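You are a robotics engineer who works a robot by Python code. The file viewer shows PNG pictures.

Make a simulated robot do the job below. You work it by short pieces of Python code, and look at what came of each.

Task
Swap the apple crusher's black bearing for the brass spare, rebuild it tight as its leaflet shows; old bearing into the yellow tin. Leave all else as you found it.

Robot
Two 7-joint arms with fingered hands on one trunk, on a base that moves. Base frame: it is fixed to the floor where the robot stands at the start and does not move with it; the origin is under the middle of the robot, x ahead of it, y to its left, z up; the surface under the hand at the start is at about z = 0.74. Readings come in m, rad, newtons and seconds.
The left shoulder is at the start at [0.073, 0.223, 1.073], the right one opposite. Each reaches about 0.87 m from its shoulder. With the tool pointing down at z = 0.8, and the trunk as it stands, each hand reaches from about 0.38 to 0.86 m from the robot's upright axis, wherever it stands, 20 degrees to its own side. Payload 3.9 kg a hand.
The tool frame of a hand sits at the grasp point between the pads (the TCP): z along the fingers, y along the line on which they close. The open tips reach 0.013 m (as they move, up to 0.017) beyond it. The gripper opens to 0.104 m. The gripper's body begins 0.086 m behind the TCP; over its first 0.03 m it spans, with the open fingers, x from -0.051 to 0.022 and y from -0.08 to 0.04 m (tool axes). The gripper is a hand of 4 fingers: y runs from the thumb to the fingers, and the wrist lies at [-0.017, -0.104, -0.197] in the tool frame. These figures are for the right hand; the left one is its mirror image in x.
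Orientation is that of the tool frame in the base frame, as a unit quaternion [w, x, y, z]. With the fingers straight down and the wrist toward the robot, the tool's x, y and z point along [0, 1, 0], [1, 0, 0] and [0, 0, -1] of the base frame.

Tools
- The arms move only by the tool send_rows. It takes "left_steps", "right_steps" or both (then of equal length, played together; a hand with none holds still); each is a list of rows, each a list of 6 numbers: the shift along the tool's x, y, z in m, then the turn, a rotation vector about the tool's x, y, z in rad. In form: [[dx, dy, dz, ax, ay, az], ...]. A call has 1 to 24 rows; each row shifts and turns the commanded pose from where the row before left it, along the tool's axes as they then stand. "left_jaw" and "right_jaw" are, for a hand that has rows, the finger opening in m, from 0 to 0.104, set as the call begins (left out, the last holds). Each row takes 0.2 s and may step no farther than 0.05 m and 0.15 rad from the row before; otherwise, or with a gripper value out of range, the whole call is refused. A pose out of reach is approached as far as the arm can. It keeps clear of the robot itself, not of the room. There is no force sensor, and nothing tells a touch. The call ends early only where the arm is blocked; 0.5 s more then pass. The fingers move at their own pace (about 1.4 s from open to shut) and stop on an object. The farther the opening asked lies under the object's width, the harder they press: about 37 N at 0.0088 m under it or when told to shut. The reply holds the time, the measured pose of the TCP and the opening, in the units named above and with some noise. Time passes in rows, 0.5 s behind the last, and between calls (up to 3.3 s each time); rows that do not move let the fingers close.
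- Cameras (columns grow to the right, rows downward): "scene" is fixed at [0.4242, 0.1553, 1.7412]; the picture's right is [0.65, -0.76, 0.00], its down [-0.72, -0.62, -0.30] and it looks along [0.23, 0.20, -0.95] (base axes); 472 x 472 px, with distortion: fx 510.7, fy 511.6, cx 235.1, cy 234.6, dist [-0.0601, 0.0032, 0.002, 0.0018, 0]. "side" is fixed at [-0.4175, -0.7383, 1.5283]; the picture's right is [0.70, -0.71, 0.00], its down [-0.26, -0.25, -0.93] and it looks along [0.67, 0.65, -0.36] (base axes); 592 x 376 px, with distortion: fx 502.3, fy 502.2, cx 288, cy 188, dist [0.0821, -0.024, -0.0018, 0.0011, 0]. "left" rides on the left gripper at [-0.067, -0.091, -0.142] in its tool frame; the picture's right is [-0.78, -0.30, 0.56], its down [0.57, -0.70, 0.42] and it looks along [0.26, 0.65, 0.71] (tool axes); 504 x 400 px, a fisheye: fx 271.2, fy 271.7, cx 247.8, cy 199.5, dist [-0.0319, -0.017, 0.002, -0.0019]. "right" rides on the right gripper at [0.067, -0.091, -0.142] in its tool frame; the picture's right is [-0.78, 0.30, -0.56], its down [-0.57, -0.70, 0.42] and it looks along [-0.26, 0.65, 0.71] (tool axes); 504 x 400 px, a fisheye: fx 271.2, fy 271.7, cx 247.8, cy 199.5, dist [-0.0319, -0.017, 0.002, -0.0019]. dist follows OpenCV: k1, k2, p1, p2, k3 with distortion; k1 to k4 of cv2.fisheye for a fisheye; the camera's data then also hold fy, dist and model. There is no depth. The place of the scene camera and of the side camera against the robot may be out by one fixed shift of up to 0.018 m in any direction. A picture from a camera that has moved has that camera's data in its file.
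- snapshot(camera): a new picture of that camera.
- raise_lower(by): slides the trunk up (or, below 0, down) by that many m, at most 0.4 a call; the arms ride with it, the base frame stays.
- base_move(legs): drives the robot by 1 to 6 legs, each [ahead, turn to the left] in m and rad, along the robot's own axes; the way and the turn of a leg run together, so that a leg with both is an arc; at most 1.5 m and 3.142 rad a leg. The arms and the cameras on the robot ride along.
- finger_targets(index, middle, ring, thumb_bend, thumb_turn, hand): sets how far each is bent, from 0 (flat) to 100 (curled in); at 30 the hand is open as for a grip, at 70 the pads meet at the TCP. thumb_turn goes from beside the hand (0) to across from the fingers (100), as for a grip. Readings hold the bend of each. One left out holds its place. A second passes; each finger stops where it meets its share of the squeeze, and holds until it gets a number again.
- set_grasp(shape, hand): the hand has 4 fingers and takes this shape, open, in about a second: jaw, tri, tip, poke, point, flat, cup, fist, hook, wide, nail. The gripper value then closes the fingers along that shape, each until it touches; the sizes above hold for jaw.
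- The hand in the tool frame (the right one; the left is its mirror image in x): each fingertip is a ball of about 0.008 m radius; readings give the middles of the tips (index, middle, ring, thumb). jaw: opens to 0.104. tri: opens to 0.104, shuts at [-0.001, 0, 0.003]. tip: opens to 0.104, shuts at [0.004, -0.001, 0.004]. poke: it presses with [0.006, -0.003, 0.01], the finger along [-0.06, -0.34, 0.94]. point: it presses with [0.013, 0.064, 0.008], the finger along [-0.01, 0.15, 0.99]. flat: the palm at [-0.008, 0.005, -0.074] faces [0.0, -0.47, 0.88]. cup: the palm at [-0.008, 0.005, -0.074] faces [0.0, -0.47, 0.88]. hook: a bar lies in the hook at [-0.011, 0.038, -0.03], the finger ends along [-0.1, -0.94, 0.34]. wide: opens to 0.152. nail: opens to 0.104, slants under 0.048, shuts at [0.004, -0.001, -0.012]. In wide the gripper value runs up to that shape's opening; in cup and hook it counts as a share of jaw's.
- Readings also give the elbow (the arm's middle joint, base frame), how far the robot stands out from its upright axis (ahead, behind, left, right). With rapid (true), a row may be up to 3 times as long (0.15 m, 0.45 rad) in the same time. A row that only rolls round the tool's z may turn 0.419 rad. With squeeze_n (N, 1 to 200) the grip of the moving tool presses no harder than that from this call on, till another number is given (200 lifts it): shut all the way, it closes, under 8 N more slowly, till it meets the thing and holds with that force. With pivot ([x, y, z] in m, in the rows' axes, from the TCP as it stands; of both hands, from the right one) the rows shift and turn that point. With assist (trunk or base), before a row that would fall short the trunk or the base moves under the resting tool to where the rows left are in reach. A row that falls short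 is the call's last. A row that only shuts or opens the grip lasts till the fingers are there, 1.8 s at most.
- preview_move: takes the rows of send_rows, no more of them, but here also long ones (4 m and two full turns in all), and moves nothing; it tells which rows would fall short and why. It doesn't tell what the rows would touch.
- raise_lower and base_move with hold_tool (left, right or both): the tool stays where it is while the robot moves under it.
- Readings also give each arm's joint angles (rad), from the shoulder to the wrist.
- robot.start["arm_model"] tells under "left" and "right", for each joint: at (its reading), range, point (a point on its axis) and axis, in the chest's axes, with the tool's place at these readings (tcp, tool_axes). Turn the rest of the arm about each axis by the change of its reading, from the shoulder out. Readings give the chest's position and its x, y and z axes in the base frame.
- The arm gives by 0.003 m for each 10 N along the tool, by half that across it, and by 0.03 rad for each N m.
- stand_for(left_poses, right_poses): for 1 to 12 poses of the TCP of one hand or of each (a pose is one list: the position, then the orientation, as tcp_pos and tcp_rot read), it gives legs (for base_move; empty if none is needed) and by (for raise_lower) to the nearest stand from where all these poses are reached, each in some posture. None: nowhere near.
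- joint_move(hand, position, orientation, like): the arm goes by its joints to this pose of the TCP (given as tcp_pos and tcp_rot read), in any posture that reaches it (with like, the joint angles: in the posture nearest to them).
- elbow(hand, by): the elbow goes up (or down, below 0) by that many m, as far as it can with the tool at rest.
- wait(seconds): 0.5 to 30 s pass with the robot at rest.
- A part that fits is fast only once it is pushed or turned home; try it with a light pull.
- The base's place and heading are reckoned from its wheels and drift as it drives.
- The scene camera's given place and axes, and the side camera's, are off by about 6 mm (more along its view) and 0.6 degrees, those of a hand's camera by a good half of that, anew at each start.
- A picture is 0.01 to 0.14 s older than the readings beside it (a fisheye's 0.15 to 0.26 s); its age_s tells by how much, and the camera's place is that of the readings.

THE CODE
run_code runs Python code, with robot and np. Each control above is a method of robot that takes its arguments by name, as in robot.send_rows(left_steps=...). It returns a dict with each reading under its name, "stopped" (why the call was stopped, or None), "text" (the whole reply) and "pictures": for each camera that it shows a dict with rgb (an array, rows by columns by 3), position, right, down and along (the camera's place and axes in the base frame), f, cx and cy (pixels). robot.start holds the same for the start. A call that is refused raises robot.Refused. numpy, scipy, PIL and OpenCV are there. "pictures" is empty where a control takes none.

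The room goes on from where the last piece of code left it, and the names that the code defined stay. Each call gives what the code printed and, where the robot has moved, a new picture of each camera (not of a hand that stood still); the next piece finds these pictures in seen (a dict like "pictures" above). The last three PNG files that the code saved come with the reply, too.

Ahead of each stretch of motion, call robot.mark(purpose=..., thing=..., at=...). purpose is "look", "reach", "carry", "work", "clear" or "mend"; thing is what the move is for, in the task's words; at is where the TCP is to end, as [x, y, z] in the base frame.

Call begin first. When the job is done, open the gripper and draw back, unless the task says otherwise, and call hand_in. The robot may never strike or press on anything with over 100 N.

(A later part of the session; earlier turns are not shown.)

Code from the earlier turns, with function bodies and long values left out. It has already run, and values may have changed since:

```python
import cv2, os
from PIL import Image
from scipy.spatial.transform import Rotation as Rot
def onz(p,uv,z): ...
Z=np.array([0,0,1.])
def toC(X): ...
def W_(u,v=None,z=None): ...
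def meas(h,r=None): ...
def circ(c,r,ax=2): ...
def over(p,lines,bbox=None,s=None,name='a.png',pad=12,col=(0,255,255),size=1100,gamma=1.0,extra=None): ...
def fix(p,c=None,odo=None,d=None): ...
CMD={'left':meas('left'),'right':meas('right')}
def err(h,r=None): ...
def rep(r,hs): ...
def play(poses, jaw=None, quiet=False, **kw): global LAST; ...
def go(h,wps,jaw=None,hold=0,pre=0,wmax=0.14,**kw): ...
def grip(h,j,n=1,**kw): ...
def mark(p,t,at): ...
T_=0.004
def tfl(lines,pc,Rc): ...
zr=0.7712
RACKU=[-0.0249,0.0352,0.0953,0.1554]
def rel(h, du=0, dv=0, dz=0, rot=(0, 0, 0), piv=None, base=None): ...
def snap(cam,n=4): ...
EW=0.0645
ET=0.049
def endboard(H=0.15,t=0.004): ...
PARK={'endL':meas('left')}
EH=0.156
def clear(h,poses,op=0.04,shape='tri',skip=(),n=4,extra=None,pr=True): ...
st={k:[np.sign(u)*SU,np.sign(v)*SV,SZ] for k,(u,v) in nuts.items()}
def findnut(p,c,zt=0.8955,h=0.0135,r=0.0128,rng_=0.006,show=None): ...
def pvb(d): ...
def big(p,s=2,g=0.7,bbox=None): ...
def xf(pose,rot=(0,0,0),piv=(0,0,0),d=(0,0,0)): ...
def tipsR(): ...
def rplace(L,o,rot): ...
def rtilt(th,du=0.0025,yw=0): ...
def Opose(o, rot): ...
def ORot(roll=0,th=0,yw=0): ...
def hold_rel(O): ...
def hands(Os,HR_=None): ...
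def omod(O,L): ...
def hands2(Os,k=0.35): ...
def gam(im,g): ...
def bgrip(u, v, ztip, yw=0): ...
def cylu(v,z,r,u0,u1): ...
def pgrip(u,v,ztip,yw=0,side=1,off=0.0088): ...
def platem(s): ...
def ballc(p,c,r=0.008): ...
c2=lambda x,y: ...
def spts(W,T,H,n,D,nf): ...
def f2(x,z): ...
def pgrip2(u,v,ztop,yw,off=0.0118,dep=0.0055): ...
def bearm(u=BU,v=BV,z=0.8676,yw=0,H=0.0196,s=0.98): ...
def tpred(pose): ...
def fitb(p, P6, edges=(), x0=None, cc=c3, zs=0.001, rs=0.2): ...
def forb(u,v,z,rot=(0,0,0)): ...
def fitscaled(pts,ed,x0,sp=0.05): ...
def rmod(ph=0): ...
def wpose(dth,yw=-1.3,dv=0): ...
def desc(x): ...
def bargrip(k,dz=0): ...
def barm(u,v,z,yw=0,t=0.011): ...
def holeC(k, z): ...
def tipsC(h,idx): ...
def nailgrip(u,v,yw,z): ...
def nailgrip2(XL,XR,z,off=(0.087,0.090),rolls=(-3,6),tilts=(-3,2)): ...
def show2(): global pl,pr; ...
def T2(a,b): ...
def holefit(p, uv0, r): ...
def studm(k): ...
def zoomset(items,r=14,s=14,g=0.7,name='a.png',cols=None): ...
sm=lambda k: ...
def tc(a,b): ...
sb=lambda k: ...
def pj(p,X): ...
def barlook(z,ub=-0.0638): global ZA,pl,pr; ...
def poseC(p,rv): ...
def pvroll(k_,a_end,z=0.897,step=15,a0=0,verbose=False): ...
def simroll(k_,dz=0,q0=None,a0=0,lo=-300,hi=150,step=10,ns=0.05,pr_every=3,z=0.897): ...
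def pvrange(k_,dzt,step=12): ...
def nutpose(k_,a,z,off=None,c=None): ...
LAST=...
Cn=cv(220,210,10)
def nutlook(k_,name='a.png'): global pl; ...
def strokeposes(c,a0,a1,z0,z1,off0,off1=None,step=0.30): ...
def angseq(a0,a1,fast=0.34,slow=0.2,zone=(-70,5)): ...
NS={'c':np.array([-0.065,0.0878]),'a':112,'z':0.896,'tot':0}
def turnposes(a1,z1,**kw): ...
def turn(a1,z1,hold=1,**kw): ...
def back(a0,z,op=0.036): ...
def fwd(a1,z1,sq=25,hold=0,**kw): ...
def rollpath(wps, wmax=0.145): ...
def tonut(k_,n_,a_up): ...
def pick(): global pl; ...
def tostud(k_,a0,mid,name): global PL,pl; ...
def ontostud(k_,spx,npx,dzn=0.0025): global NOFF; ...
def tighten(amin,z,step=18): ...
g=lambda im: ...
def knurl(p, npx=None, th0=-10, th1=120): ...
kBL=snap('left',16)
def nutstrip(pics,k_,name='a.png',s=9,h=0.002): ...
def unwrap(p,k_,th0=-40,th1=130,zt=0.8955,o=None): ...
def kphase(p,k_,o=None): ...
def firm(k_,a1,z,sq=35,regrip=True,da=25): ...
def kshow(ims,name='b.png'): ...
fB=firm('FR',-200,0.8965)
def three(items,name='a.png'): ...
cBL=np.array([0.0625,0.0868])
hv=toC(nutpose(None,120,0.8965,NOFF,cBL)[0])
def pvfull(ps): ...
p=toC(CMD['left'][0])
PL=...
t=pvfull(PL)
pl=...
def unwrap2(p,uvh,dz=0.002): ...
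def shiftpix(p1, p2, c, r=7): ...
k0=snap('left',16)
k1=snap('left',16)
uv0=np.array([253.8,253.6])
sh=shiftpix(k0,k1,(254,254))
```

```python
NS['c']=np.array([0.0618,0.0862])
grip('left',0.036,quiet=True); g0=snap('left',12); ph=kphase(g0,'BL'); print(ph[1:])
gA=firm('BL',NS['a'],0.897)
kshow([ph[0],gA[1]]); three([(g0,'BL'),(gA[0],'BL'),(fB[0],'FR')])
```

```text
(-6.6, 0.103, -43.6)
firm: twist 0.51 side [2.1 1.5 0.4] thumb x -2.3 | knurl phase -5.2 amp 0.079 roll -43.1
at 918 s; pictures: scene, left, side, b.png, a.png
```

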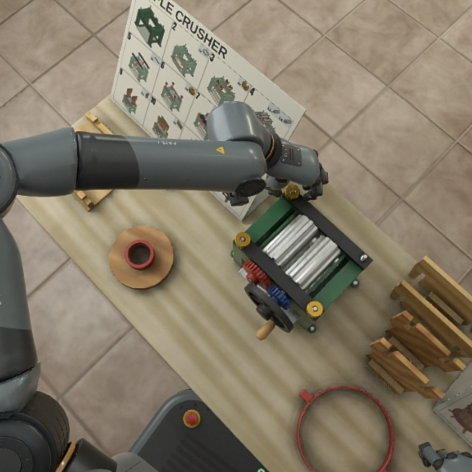

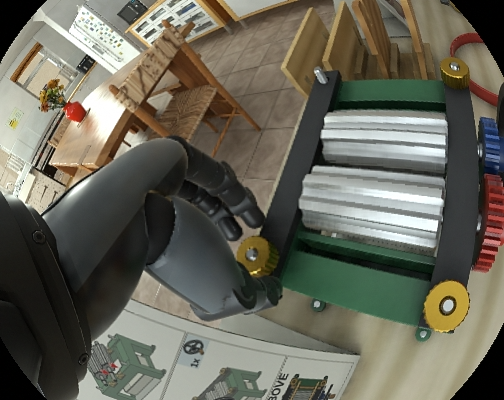

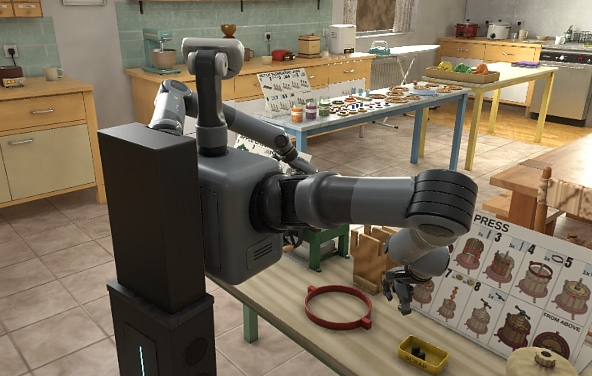

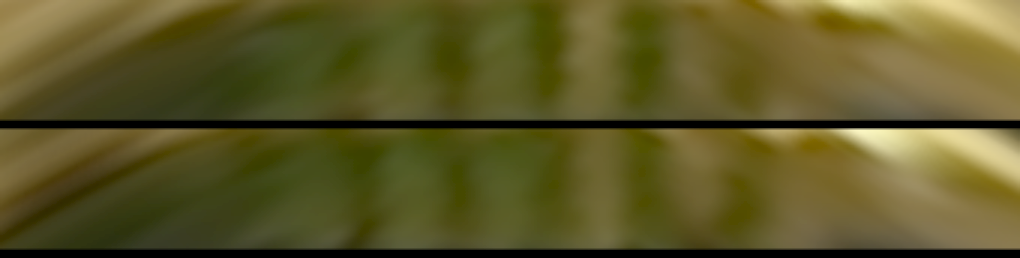

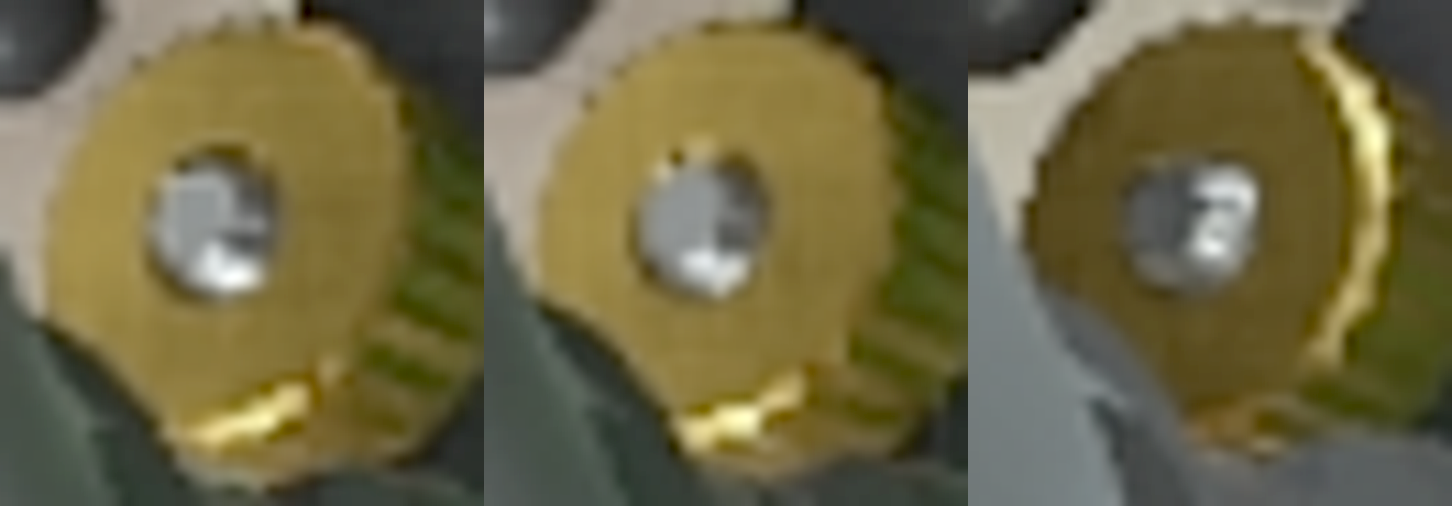

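```python
p=toC(CMD['left'][0]); NPOS=np.array([-0.0583,0.3140,0.7560])
PL=rollpath([((p[0]-0.002,p[1]-0.002,0.927),NS['a'],0.1,0.01),((-0.02,0.10,0.945),-32,0.2,0.04),((-0.08,0.22,0.91),-15,0.22,0.04),((-0.068,0.312,0.84),2,0.22,0.03),(NPOS+[-0.002,0,0.035],5,0.15,0.01),(NPOS,5,0.05,0)])
print(len(PL)); o=clear('left',PL[2:],0.04,'tri'); clear('left',PL[:-3],0.04,'tri',skip=('frame',)); t=pvfull(PL); print(t)
if t.startswith('every row'):
    mark('reach','thumb nut (back right)',W_(NPOS))
    play({'left':PL},{'left':0.040}); NS['a']=5
    p0=snap('left',4); o,_=findnut(p0,(-0.057,0.3165),zt=0.756); P,R=meas('left'); dn=R.T@(W_(o)-P); print('nut',o,'in tool',(dn*1000).round(1))
    if np.linalg.norm(dn[:2]-[0.0013,0])<0.003: pick()
```

```text
15
clear: table -2mm(row 12, z4) | leaf 13mm(row 12, z4) | cradle 32mm(row 12, z-35) | rollL 45mm(row 0, z4)
clear: table 26mm(row 11, z4) | rollL 28mm(row 0, z4) | leaf 28mm(row 11, z4) | cradle 41mm(row 11, z-35)
every row is in reach

left t=921.4 C=[-54.7 316.7 754.9] roll=4.5 err mm=[ 3.6  2.7 -1.1] deg=[ 0.6 -0.  -0.5] open=0.0402 q=[ 1.1   1.62 -1.92  1.8   0.32 -0.2   1.48] 
nut [-0.0554  0.318   0.756 ] in tool [ 1.4 -0.6 -1.1]
left t=922.9 C=[-54.9 316.5 755.3] roll=4.5 err mm=[ 3.4  2.5 -0.7] deg=[ 0.6 -0.  -0.5] open=0.0201 q=[ 1.1   1.62 -1.92  1.8   0.32 -0.2   1.48] 
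[[-0.0084, 0.0156, 0.004], [0.0108, 0.0155, 0.0039], [0.0297, -0.0072, -0.0555], [0.0003, -0.0201, 0.0025]]
at 923 s; pictures: scene, left, side, a.png
```

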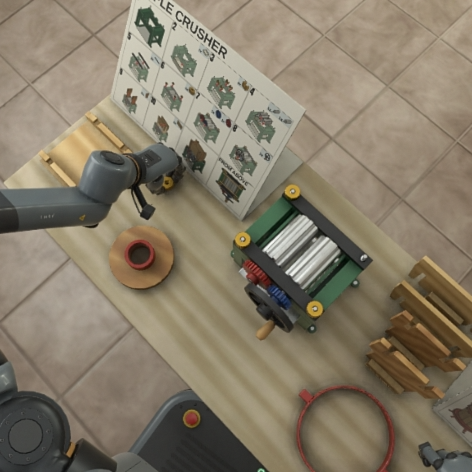

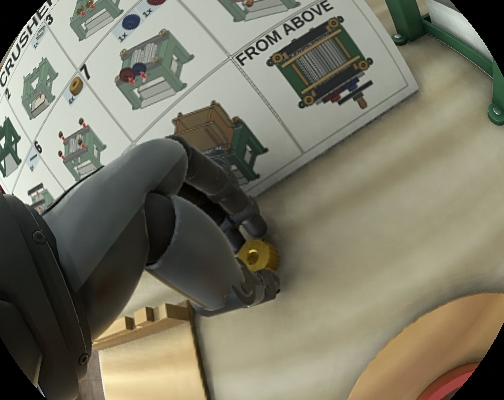

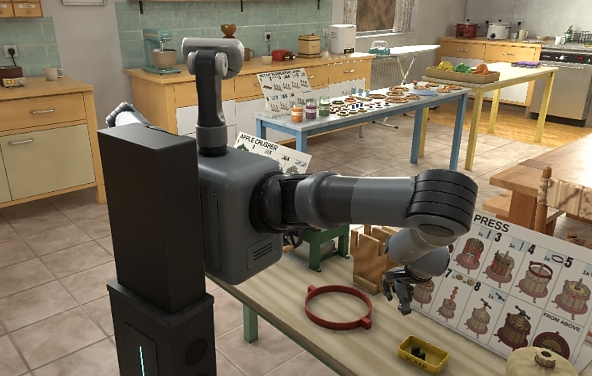

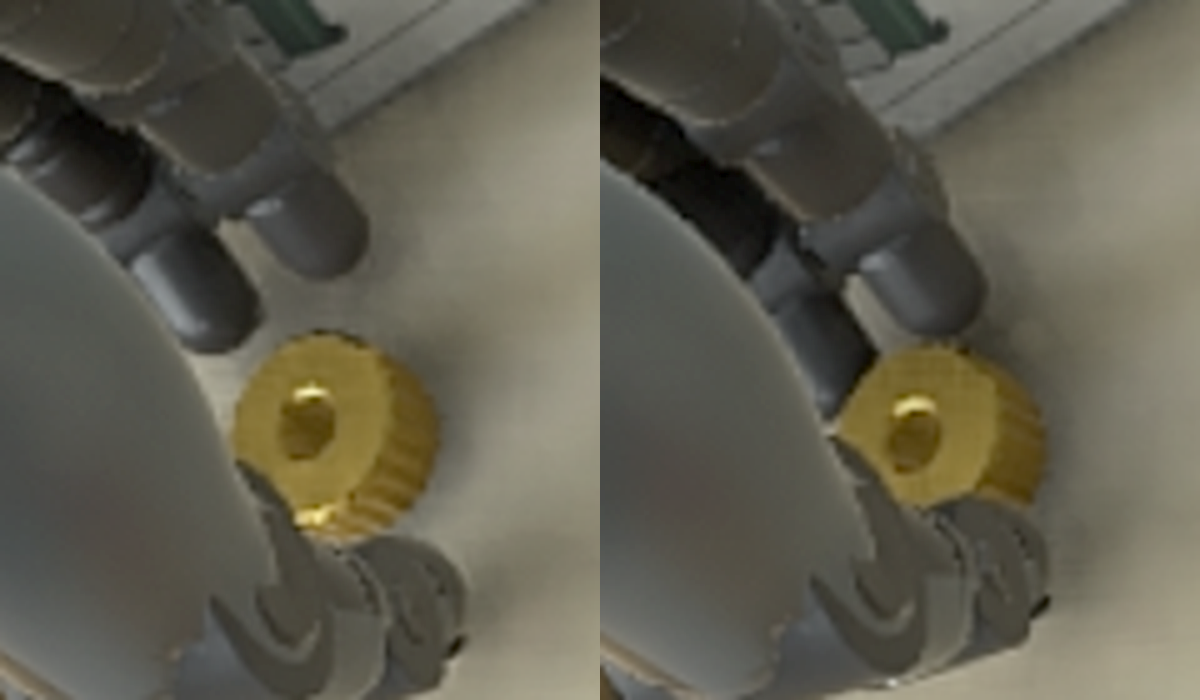

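```python
NOFF=np.array([0.0013,-0.0005,0])
tostud('BR',122,[((-0.07,0.28,0.87),18,0.2,0.04),((-0.04,0.11,0.96),60,0.22,0.05)],'thumb nut (back right)')
```

```text
clear: table 31mm(row 0, z4) | leaf 40mm(row 0, z4) | cradle 45mm(row 0, z-35) | rollR 46mm(row 14, z4)
18 rows: every row is in reach
left 
left t=927.1 C=[ 63.5 -81.6 942.7] roll=121.4 err mm=[ 0.6  1.5 -2.3] deg=[ 0.4  0.3 -0.6] open=0.0156 q=[ 1.94  0.17 -1.96  0.97  2.15 -1.83  2.92] 
a.png left cv(220,210,10)
[[-0.0076, 0.0141, 0.0032], [0.0102, 0.0155, 0.0031], [0.0296, -0.0051, -0.0645], [-0.0003, -0.0182, 0.0028]]
at 927 s; pictures: scene, left, side, a.png
```

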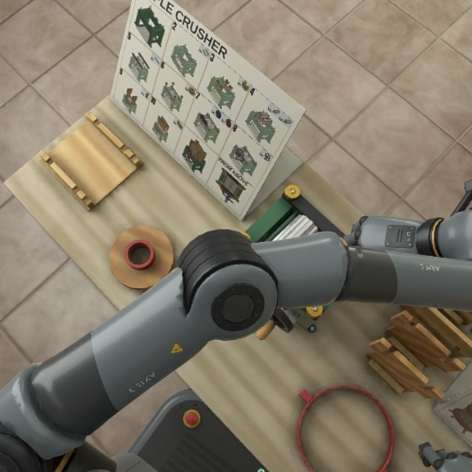

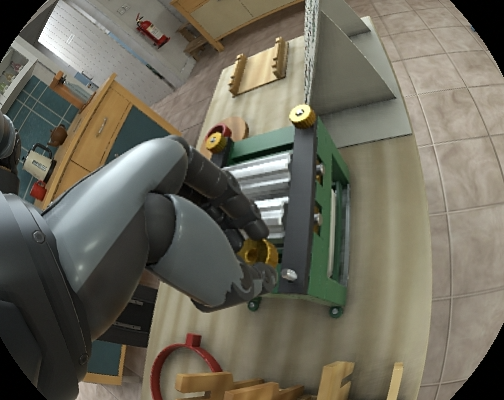

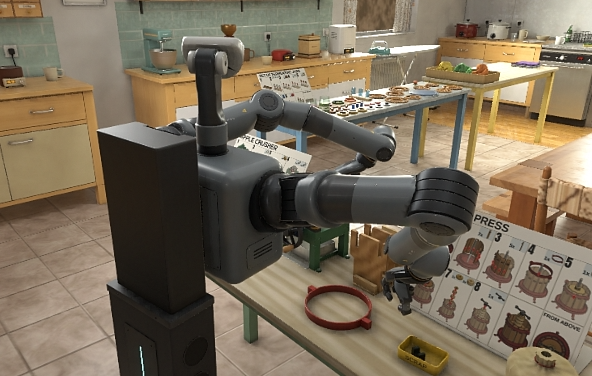

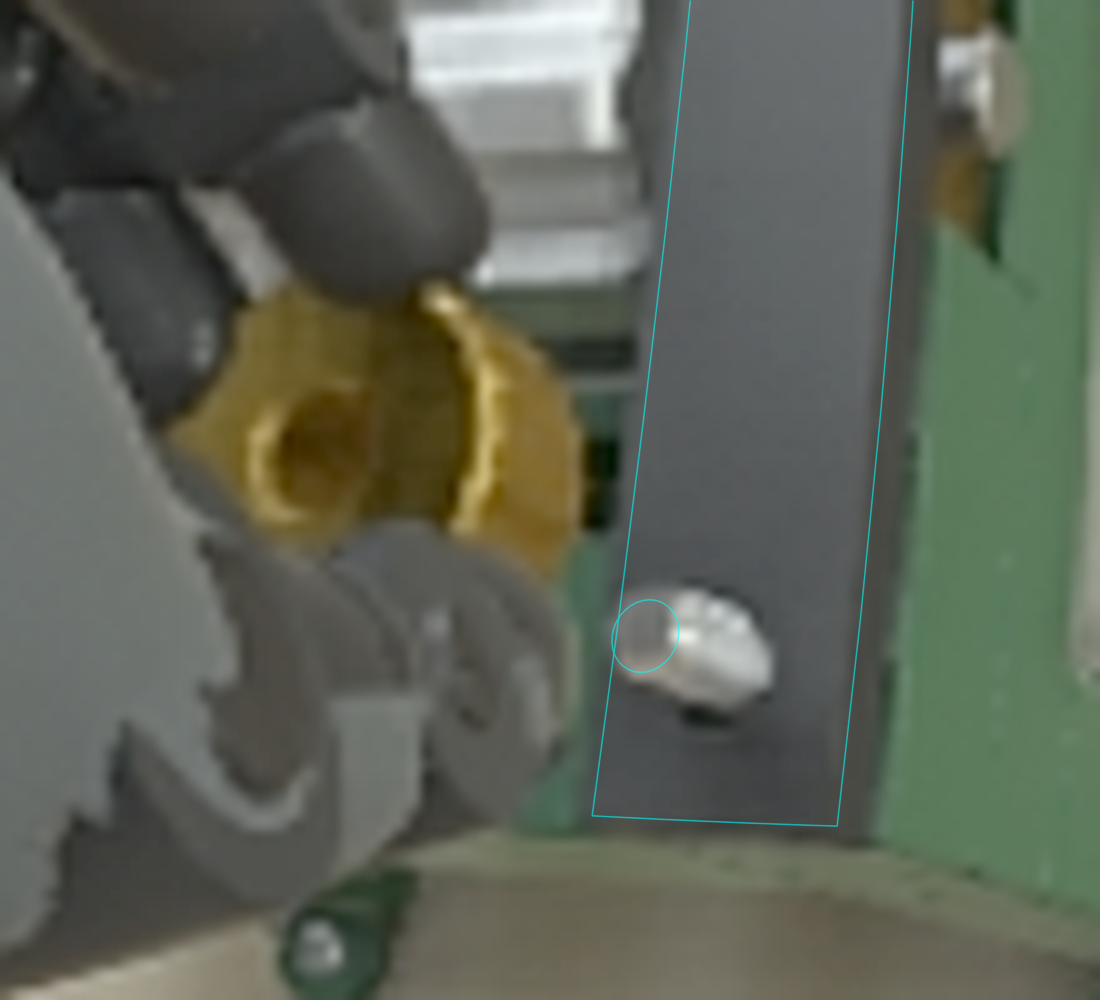

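```python
P,R=meas('left'); q=fix(pl); ez=err('left')[0][2]/1000
S=toC(onz(q,Cn(643,635),0.897)); N_=toC(onz(q,Cn(320,453),P[2]+0.0005)); d=(S-N_)[:2]*1000
print('stud',S,'nut in tool',(R.T@(W_(N_)-P)*1000).round(1),'shift',d.round(1))
over(pl,circ(N_,0.0131)+circ(N_-[0,0,0.0135],0.0131)+circ(N_,0.0045),bbox=(228,228,286,280),s=11,gamma=0.6,name='b.png')
T1=rel('left',d[0],d[1],0); T1=(np.r_[T1[0][:2],0.9085],T1[1])
go('left',[(*xf(T1,d=(0,0,0.0095)),0.06,0.002),(*T1,0.015,0)])
if err('left')[0][2]<0: go('left',[(*rel('left',0,0,-8.5),0.015,0)],hold=1)
nutlook('BR'); NOFF=np.array([0.0015,0,0]); print('centre cmd',toC(CMD['left'][0]+CMD['left'][1]@NOFF))
```

```text
stud [ 0.0636 -0.0857  0.897 ] nut in tool [ 1.4 -1.2 -0.5] shift [ 0.8 -2.3]
b.png left cv(228,228,11)
left t=928.8 C=[ 65.2 -84.2 906.1] roll=121.9 err mm=[ 1.6  1.2 -2.4] deg=[ 0.3  0.3 -0.1] open=0.0153 q=[ 1.87  0.12 -1.96  0.92  2.11 -1.8   2.93] 
left t=929.6 C=[ 66.2 -83.6 901. ] roll=121.9 err mm=[2.6 1.8 1. ] deg=[ 0.4  0.1 -0.1] open=0.0149 q=[ 1.85  0.12 -1.96  0.91  2.1  -1.8   2.93] 
[[-0.0076, 0.0141, 0.0032], [0.0107, 0.0155, 0.0036], [0.03, -0.0043, -0.0642], [-0.0003, -0.0182, 0.0028]]
centre cmd [ 0.0624 -0.0862  0.9   ]
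at 930 s; pictures: scene, left, side, b.png, a.png
```

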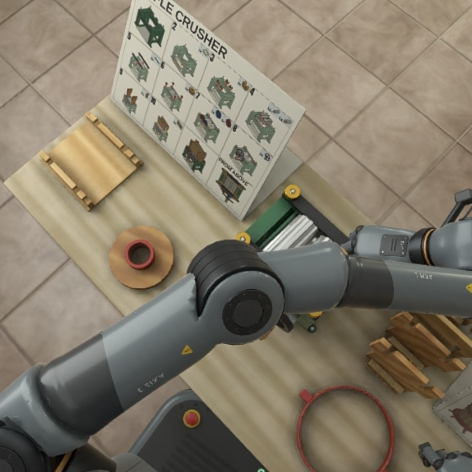

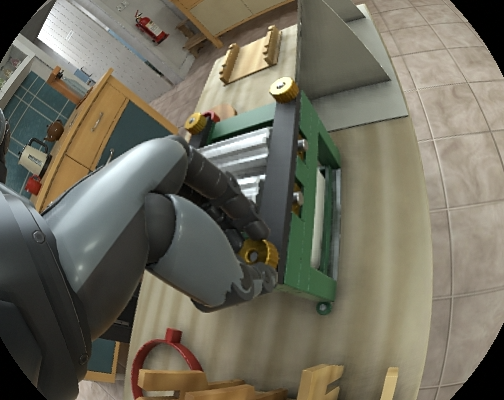

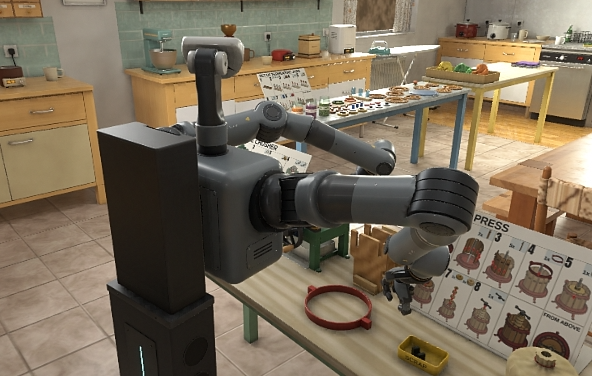

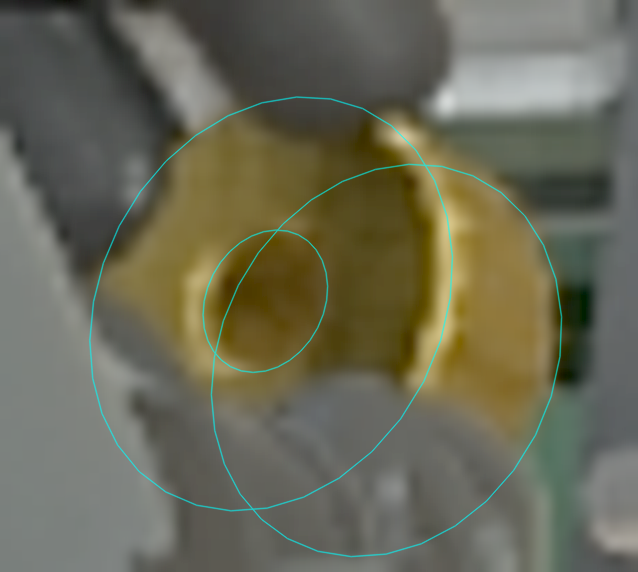

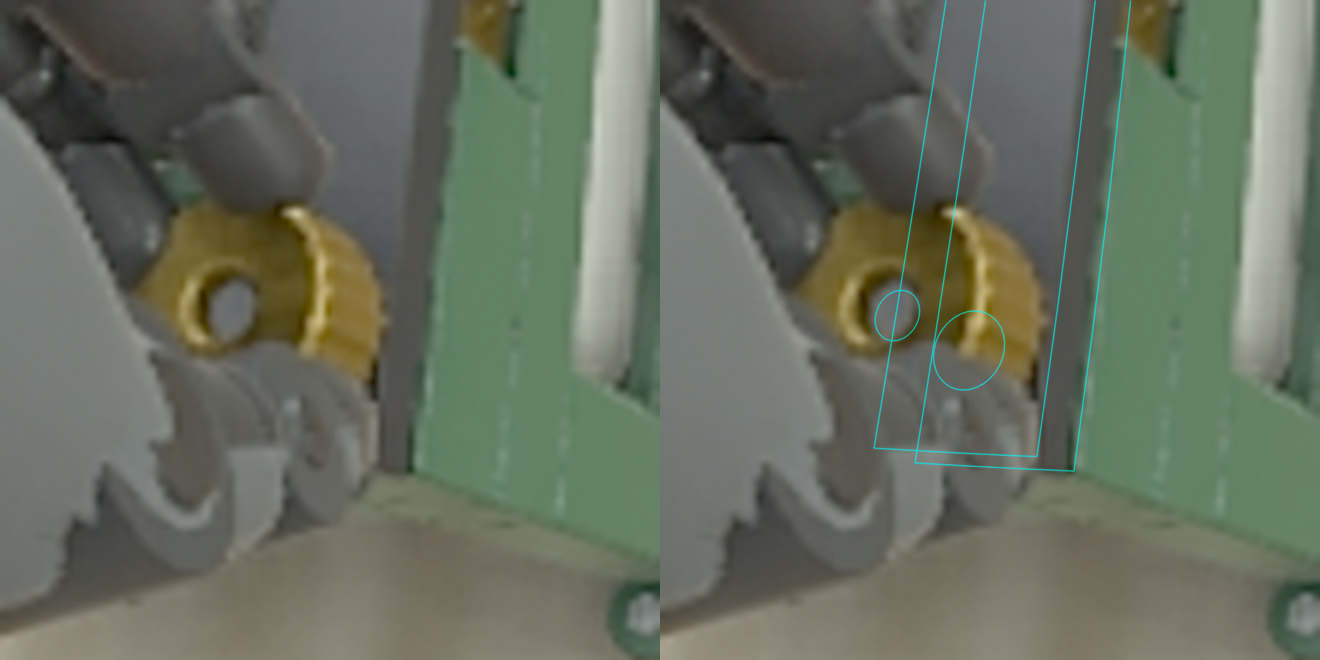

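```python
NS['c']=np.array([0.0624,-0.0866]); NOFF=np.array([0.0014,-0.0003,0])
ps=turnposes(-140,0.8998); t=pvfull(ps); print(t); clear('left',ps,0.036,'tri',skip=('frame',))
if t.startswith('every row'):
    mark('work','thumb nut (back right)',W_((*st['BR'][:2],0.895)))
    play({'left':ps},squeeze_n=14); NS['tot']=262; NS['a']=-140; NP_=[snap('left',12)]
    for z in (0.8995,0.8987,0.898):
        back(126,z,op=0.035); fwd(-140,z-0.0009,sq=10,slow=0.25); NP_.append(snap('left',12)); print(LAST['left_fingertips'])
        if np.hypot(*err('left')[0][:2])>6.5 or LAST['left_opening']<0.012: break
    nutstrip(NP_,'BR')
```

```text
every row is in reach

clear: rollR 12mm(row 1, z4) | rollL 58mm(row 2, z4) | racksides 63mm(row 10, z4) | rackends 64mm(row 14, z-20)
left t=933.6 C=[ 62.  -84.1 898.6] roll=-140.3 err mm=[ 0.7  1.6 -1.2] deg=[-0.1  0.1 -0.3] open=0.0173 q=[ 1.53  0.37 -1.33  0.8   2.22 -1.71 -1.86] 
left t=943.8 C=[ 61.7 -83.3 896.7] roll=-140.2 err mm=[ 0.4  2.4 -1.9] deg=[ 0.1  0.1 -0.2] open=0.0180 q=[ 1.66  0.3  -2.22  0.53 -0.18  1.66  0.81] 
   total turned 528
[[-0.0076, 0.015, 0.0038], [0.0105, 0.015, 0.0047], [0.03, -0.0041, -0.0636], [0.0001, -0.0181, 0.0021]]
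left t=954.0 C=[ 62.3 -83.5 895.6] roll=-140.1 err mm=[ 1.   2.3 -2.2] deg=[ 0.   0.  -0.1] open=0.0199 q=[ 1.5   0.37 -1.3   0.81  2.18 -1.71 -1.85] 
   total turned 794
[[-0.0082, 0.0138, 0.0034], [0.0108, 0.0155, 0.0032], [0.0299, -0.0044, -0.0639], [0.0002, -0.0198, 0.0027]]
left t=964.3 C=[ 60.6 -83.1 896.1] roll=-140.3 err mm=[-0.7  2.6 -1. ] deg=[-0.   0.3 -0.3] open=0.0199 q=[ 1.5   0.36 -1.31  0.8   2.18 -1.72 -1.86] 
   total turned 1060
[[-0.008, 0.0155, 0.0043], [0.0107, 0.0148, 0.0036], [0.0299, -0.0042, -0.0646], [0.0004, -0.0194, 0.0026]]
at 964 s; pictures: scene, left, side, a.png
```

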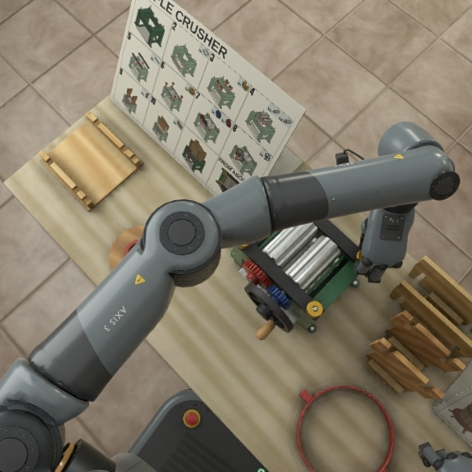

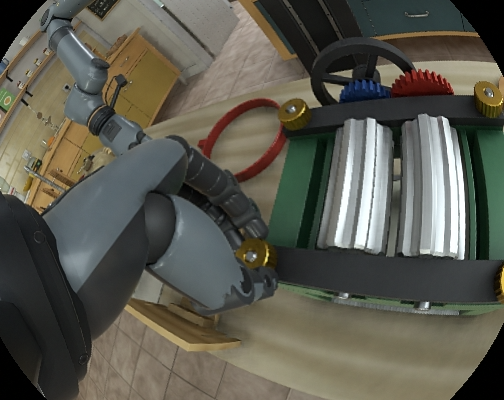

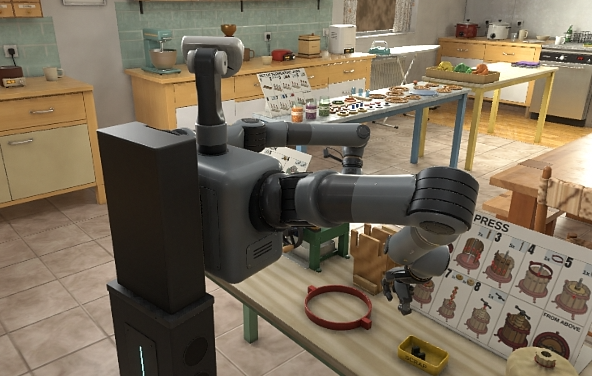

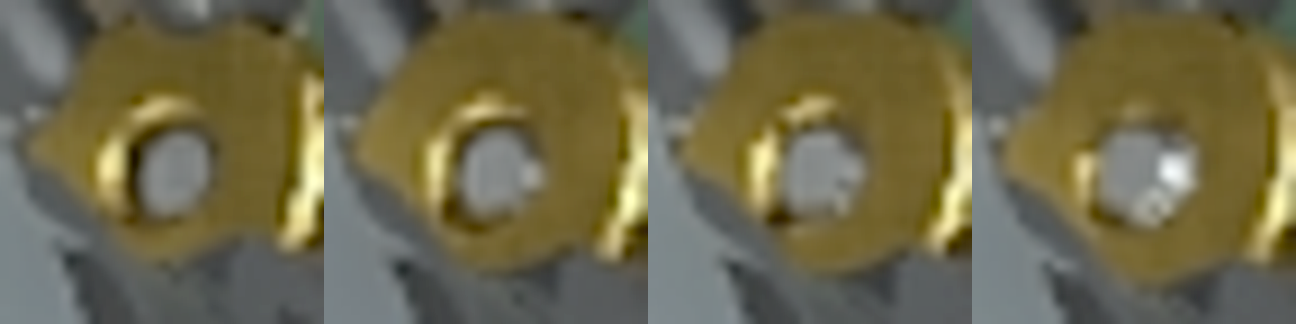

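```python
NS['c']=np.array([0.0626,-0.0872])
back(126,0.8975,op=0.035); fwd(-140,0.8968,sq=10,slow=0.25); print(LAST['left_fingertips'])
if np.hypot(*err('left')[0][:2])<6.5 and LAST['left_opening']>0.012:
    back(126,0.897,op=0.035); fwd(-80,0.8966,sq=10,slow=0.25); print(LAST['left_fingertips'])
    h0=snap('left',12)
    Image.fromarray(big(h0,8,0.6,(220,210,310,300))).save('a.png')
```

```text
left t=974.3 C=[ 61.9 -83.2 894.2] roll=-140.4 err mm=[ 0.4  3.1 -2.6] deg=[-0.1  0.6 -0.4] open=0.0162 q=[ 1.51  0.36 -1.31  0.79  2.19 -1.72 -1.87] 
   total turned 1326
[[-0.0088, 0.0154, 0.0038], [0.011, 0.015, 0.0045], [0.0299, -0.005, -0.0647], [0.0005, -0.0208, 0.003]]
left t=983.6 C=[ 64.4 -84.7 894.5] roll=-80.2 err mm=[ 3.2  3.1 -2.1] deg=[ 0.4 -0.2 -0.2] open=0.0172 q=[ 2.    0.64 -2.5   1.44  0.36  0.69  1.31] 
   total turned 1532
[[-0.0076, 0.0162, 0.0038], [0.0107, 0.015, 0.0039], [0.0297, -0.0055, -0.0635], [-0.0024, -0.0179, 0.003]]
at 984 s; pictures: scene, left, side, a.png
```

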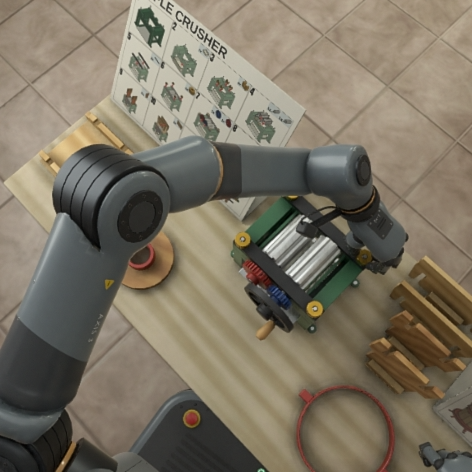

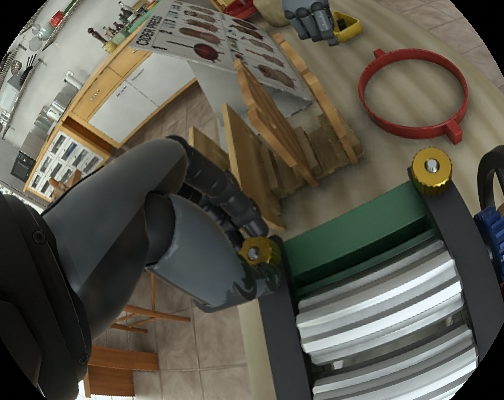

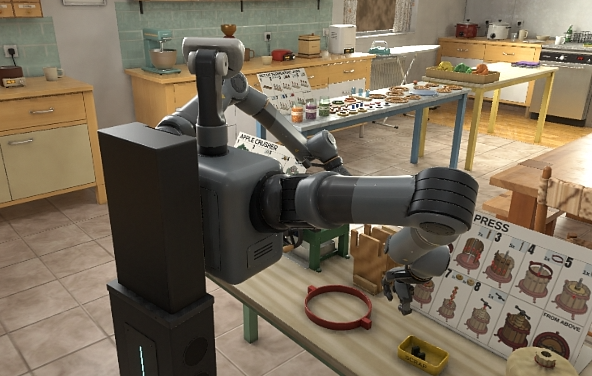

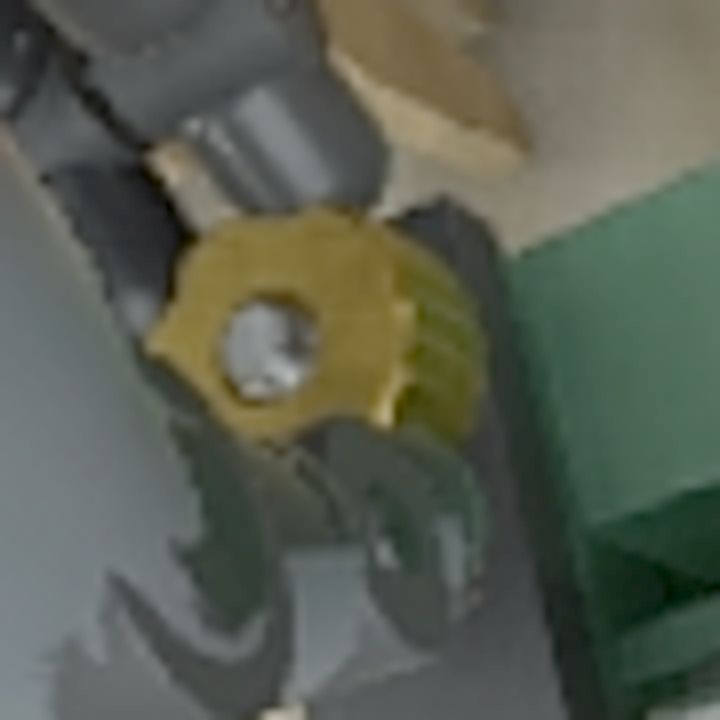

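```python
hA=firm('BR',-105,0.8966,regrip=False)
hB=firm('BR',-105,0.8966)
kshow([hA[1],hB[1]]); three([(hA[0],'BR'),(hB[0],'BR'),(kBL,'BL')]); rep(LAST,['left'])
```

```text
firm: twist 0.58 side [1.9 0.5 0. ] thumb x -1.8 | knurl phase 5.1 amp 0.011 roll -105.2
firm: twist 0.34 side [ 4.1 -1.  -0.8] thumb x -6.2 | knurl phase 5.8 amp 0.01 roll -105.3
left t=992.5 C=[ 62.1 -84.8 893.6] roll=-105.3 err mm=[ 1.   2.4 -3. ] deg=[ 0.2  0.2 -0.3] open=0.0370 q=[ 1.76  0.6  -2.22  1.06 -0.07  1.12  1.25]
at 993 s; pictures: scene, left, side, b.png, a.png
```

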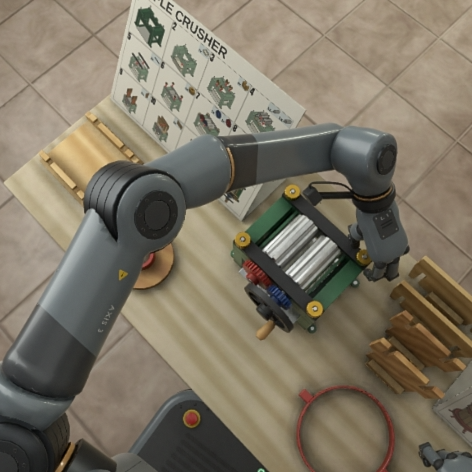

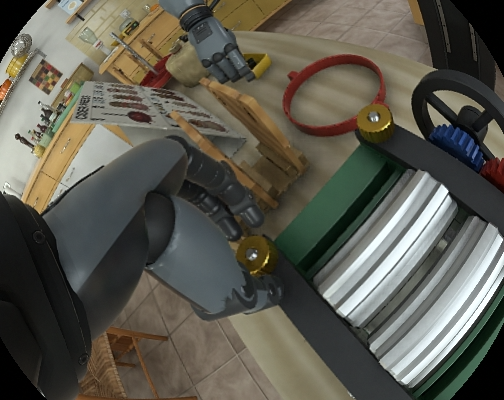

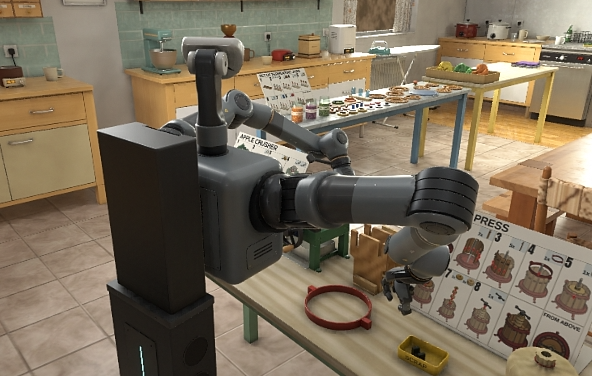

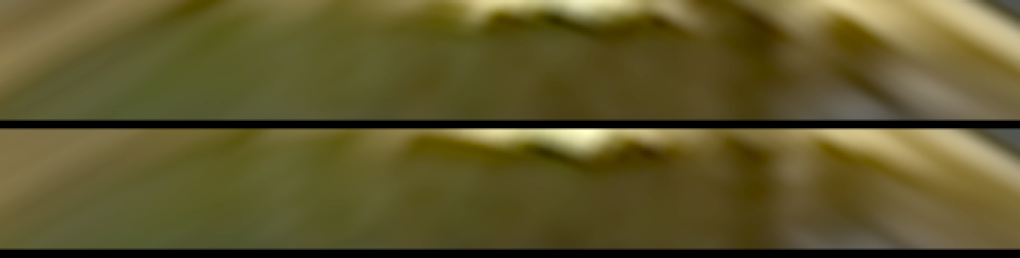

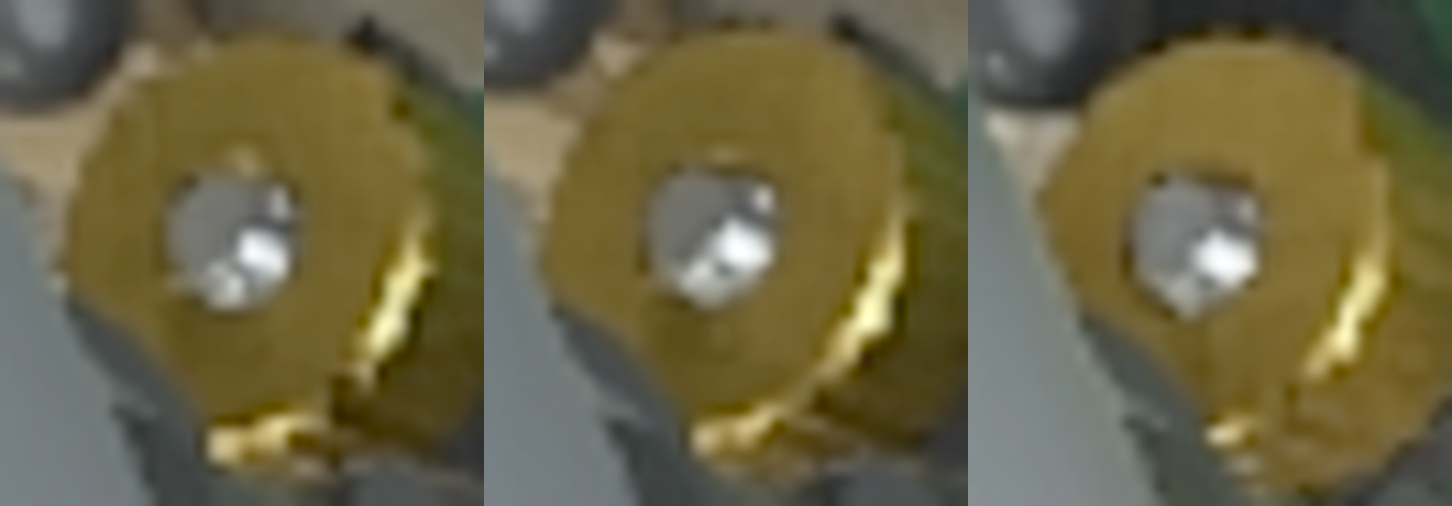

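```python
print(T_,EW,ET,EH,RACKU,zr); print(desc(PARK))
pl=snap('left',8); ps=snap('scene',8); pr=snap('right',8)
Image.fromarray(big(ps,7,0.8,(340,230,472,420))).save('a.png'); Image.fromarray(big(pr,2.2,0.7)).save('b.png')
```

```text
0.004 0.0645 0.049 0.156 [-0.0249, 0.0352, 0.0953, 0.1554] 0.7712
{'endL': ([38.4, -260.4, 885.1], [-0.5, -1.4, -3.0]), 'endR': ([-21.4, -263.0, 885.2], [-0.8, -0.5, 0.2])}
at 993 s; pictures: a.png, b.png
```

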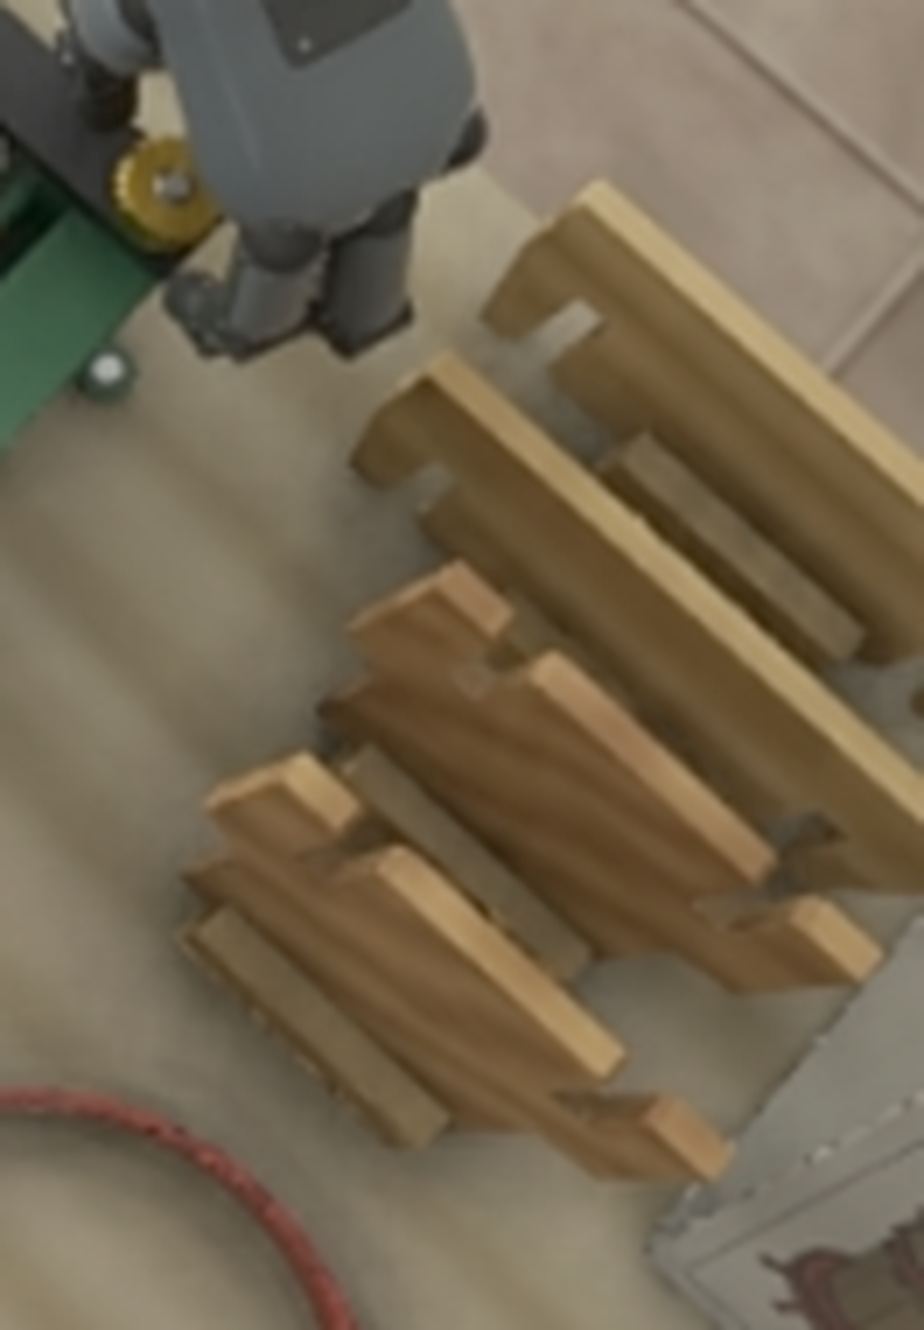

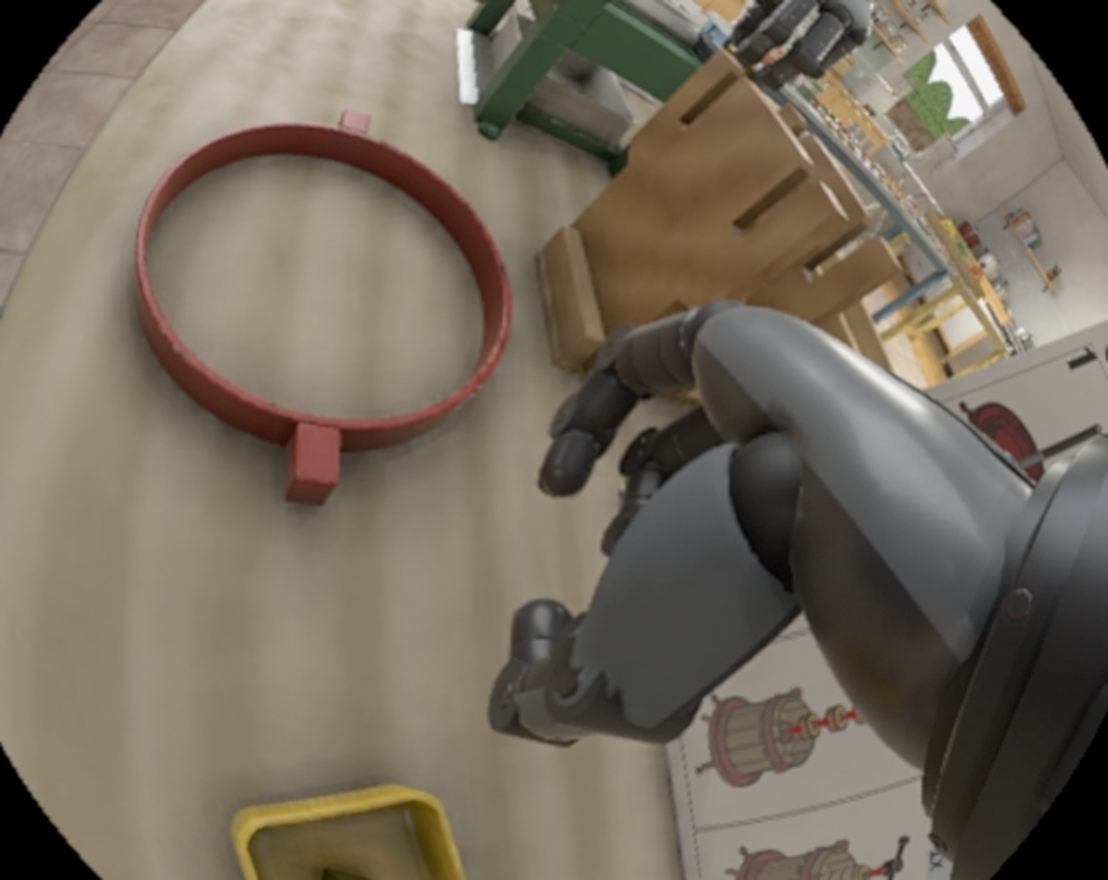

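```python
EB=endboard(EH)
RK=Rot.from_euler('z',90,degrees=True).as_matrix()
m2=tfl(EB,(0.0384,-0.2604,0.905),RK); m1=tfl(EB,(-0.0214,-0.263,0.905),RK)
over(pl,m2,extra=m1,s=7,pad=15,gamma=0.7,name='a.png'); over(ps,m2,extra=m1,s=9,pad=10,gamma=0.7,name='b.png'); over(pr,m2,extra=m1,s=5,pad=10,gamma=0.7,name='c.png')
p=toC(CMD['left'][0])
for mid in ([],[((p[0],p[1],0.899),0,0.2,0.005)]):
    a_=mid[0][1] if mid else NS['a']
    PL=rollpath(mid+[((p[0],p[1],0.945),a_,0.12,0.02),((0.037,-0.26,0.95),0,0.2,0.02),((0.037,-0.26,0.885),0,0.08,0)])
    print(len(PL),pvfull(PL))
```

```text
a.png left cv(151,96,7)
b.png scene cv(375,299,9)
c.png right cv(276,38,5)
19 left hand would fall short: row 13 (row 13: the arm would meet the robot's body; short by 0.006 m and 0.052 rad; another posture of the arm reaches the last pose; with assist the robot looks for a place from which the rows are in reach)

23 every row is in reach
at 993 s; pictures: scene, side, a.png, b.png, c.png
```

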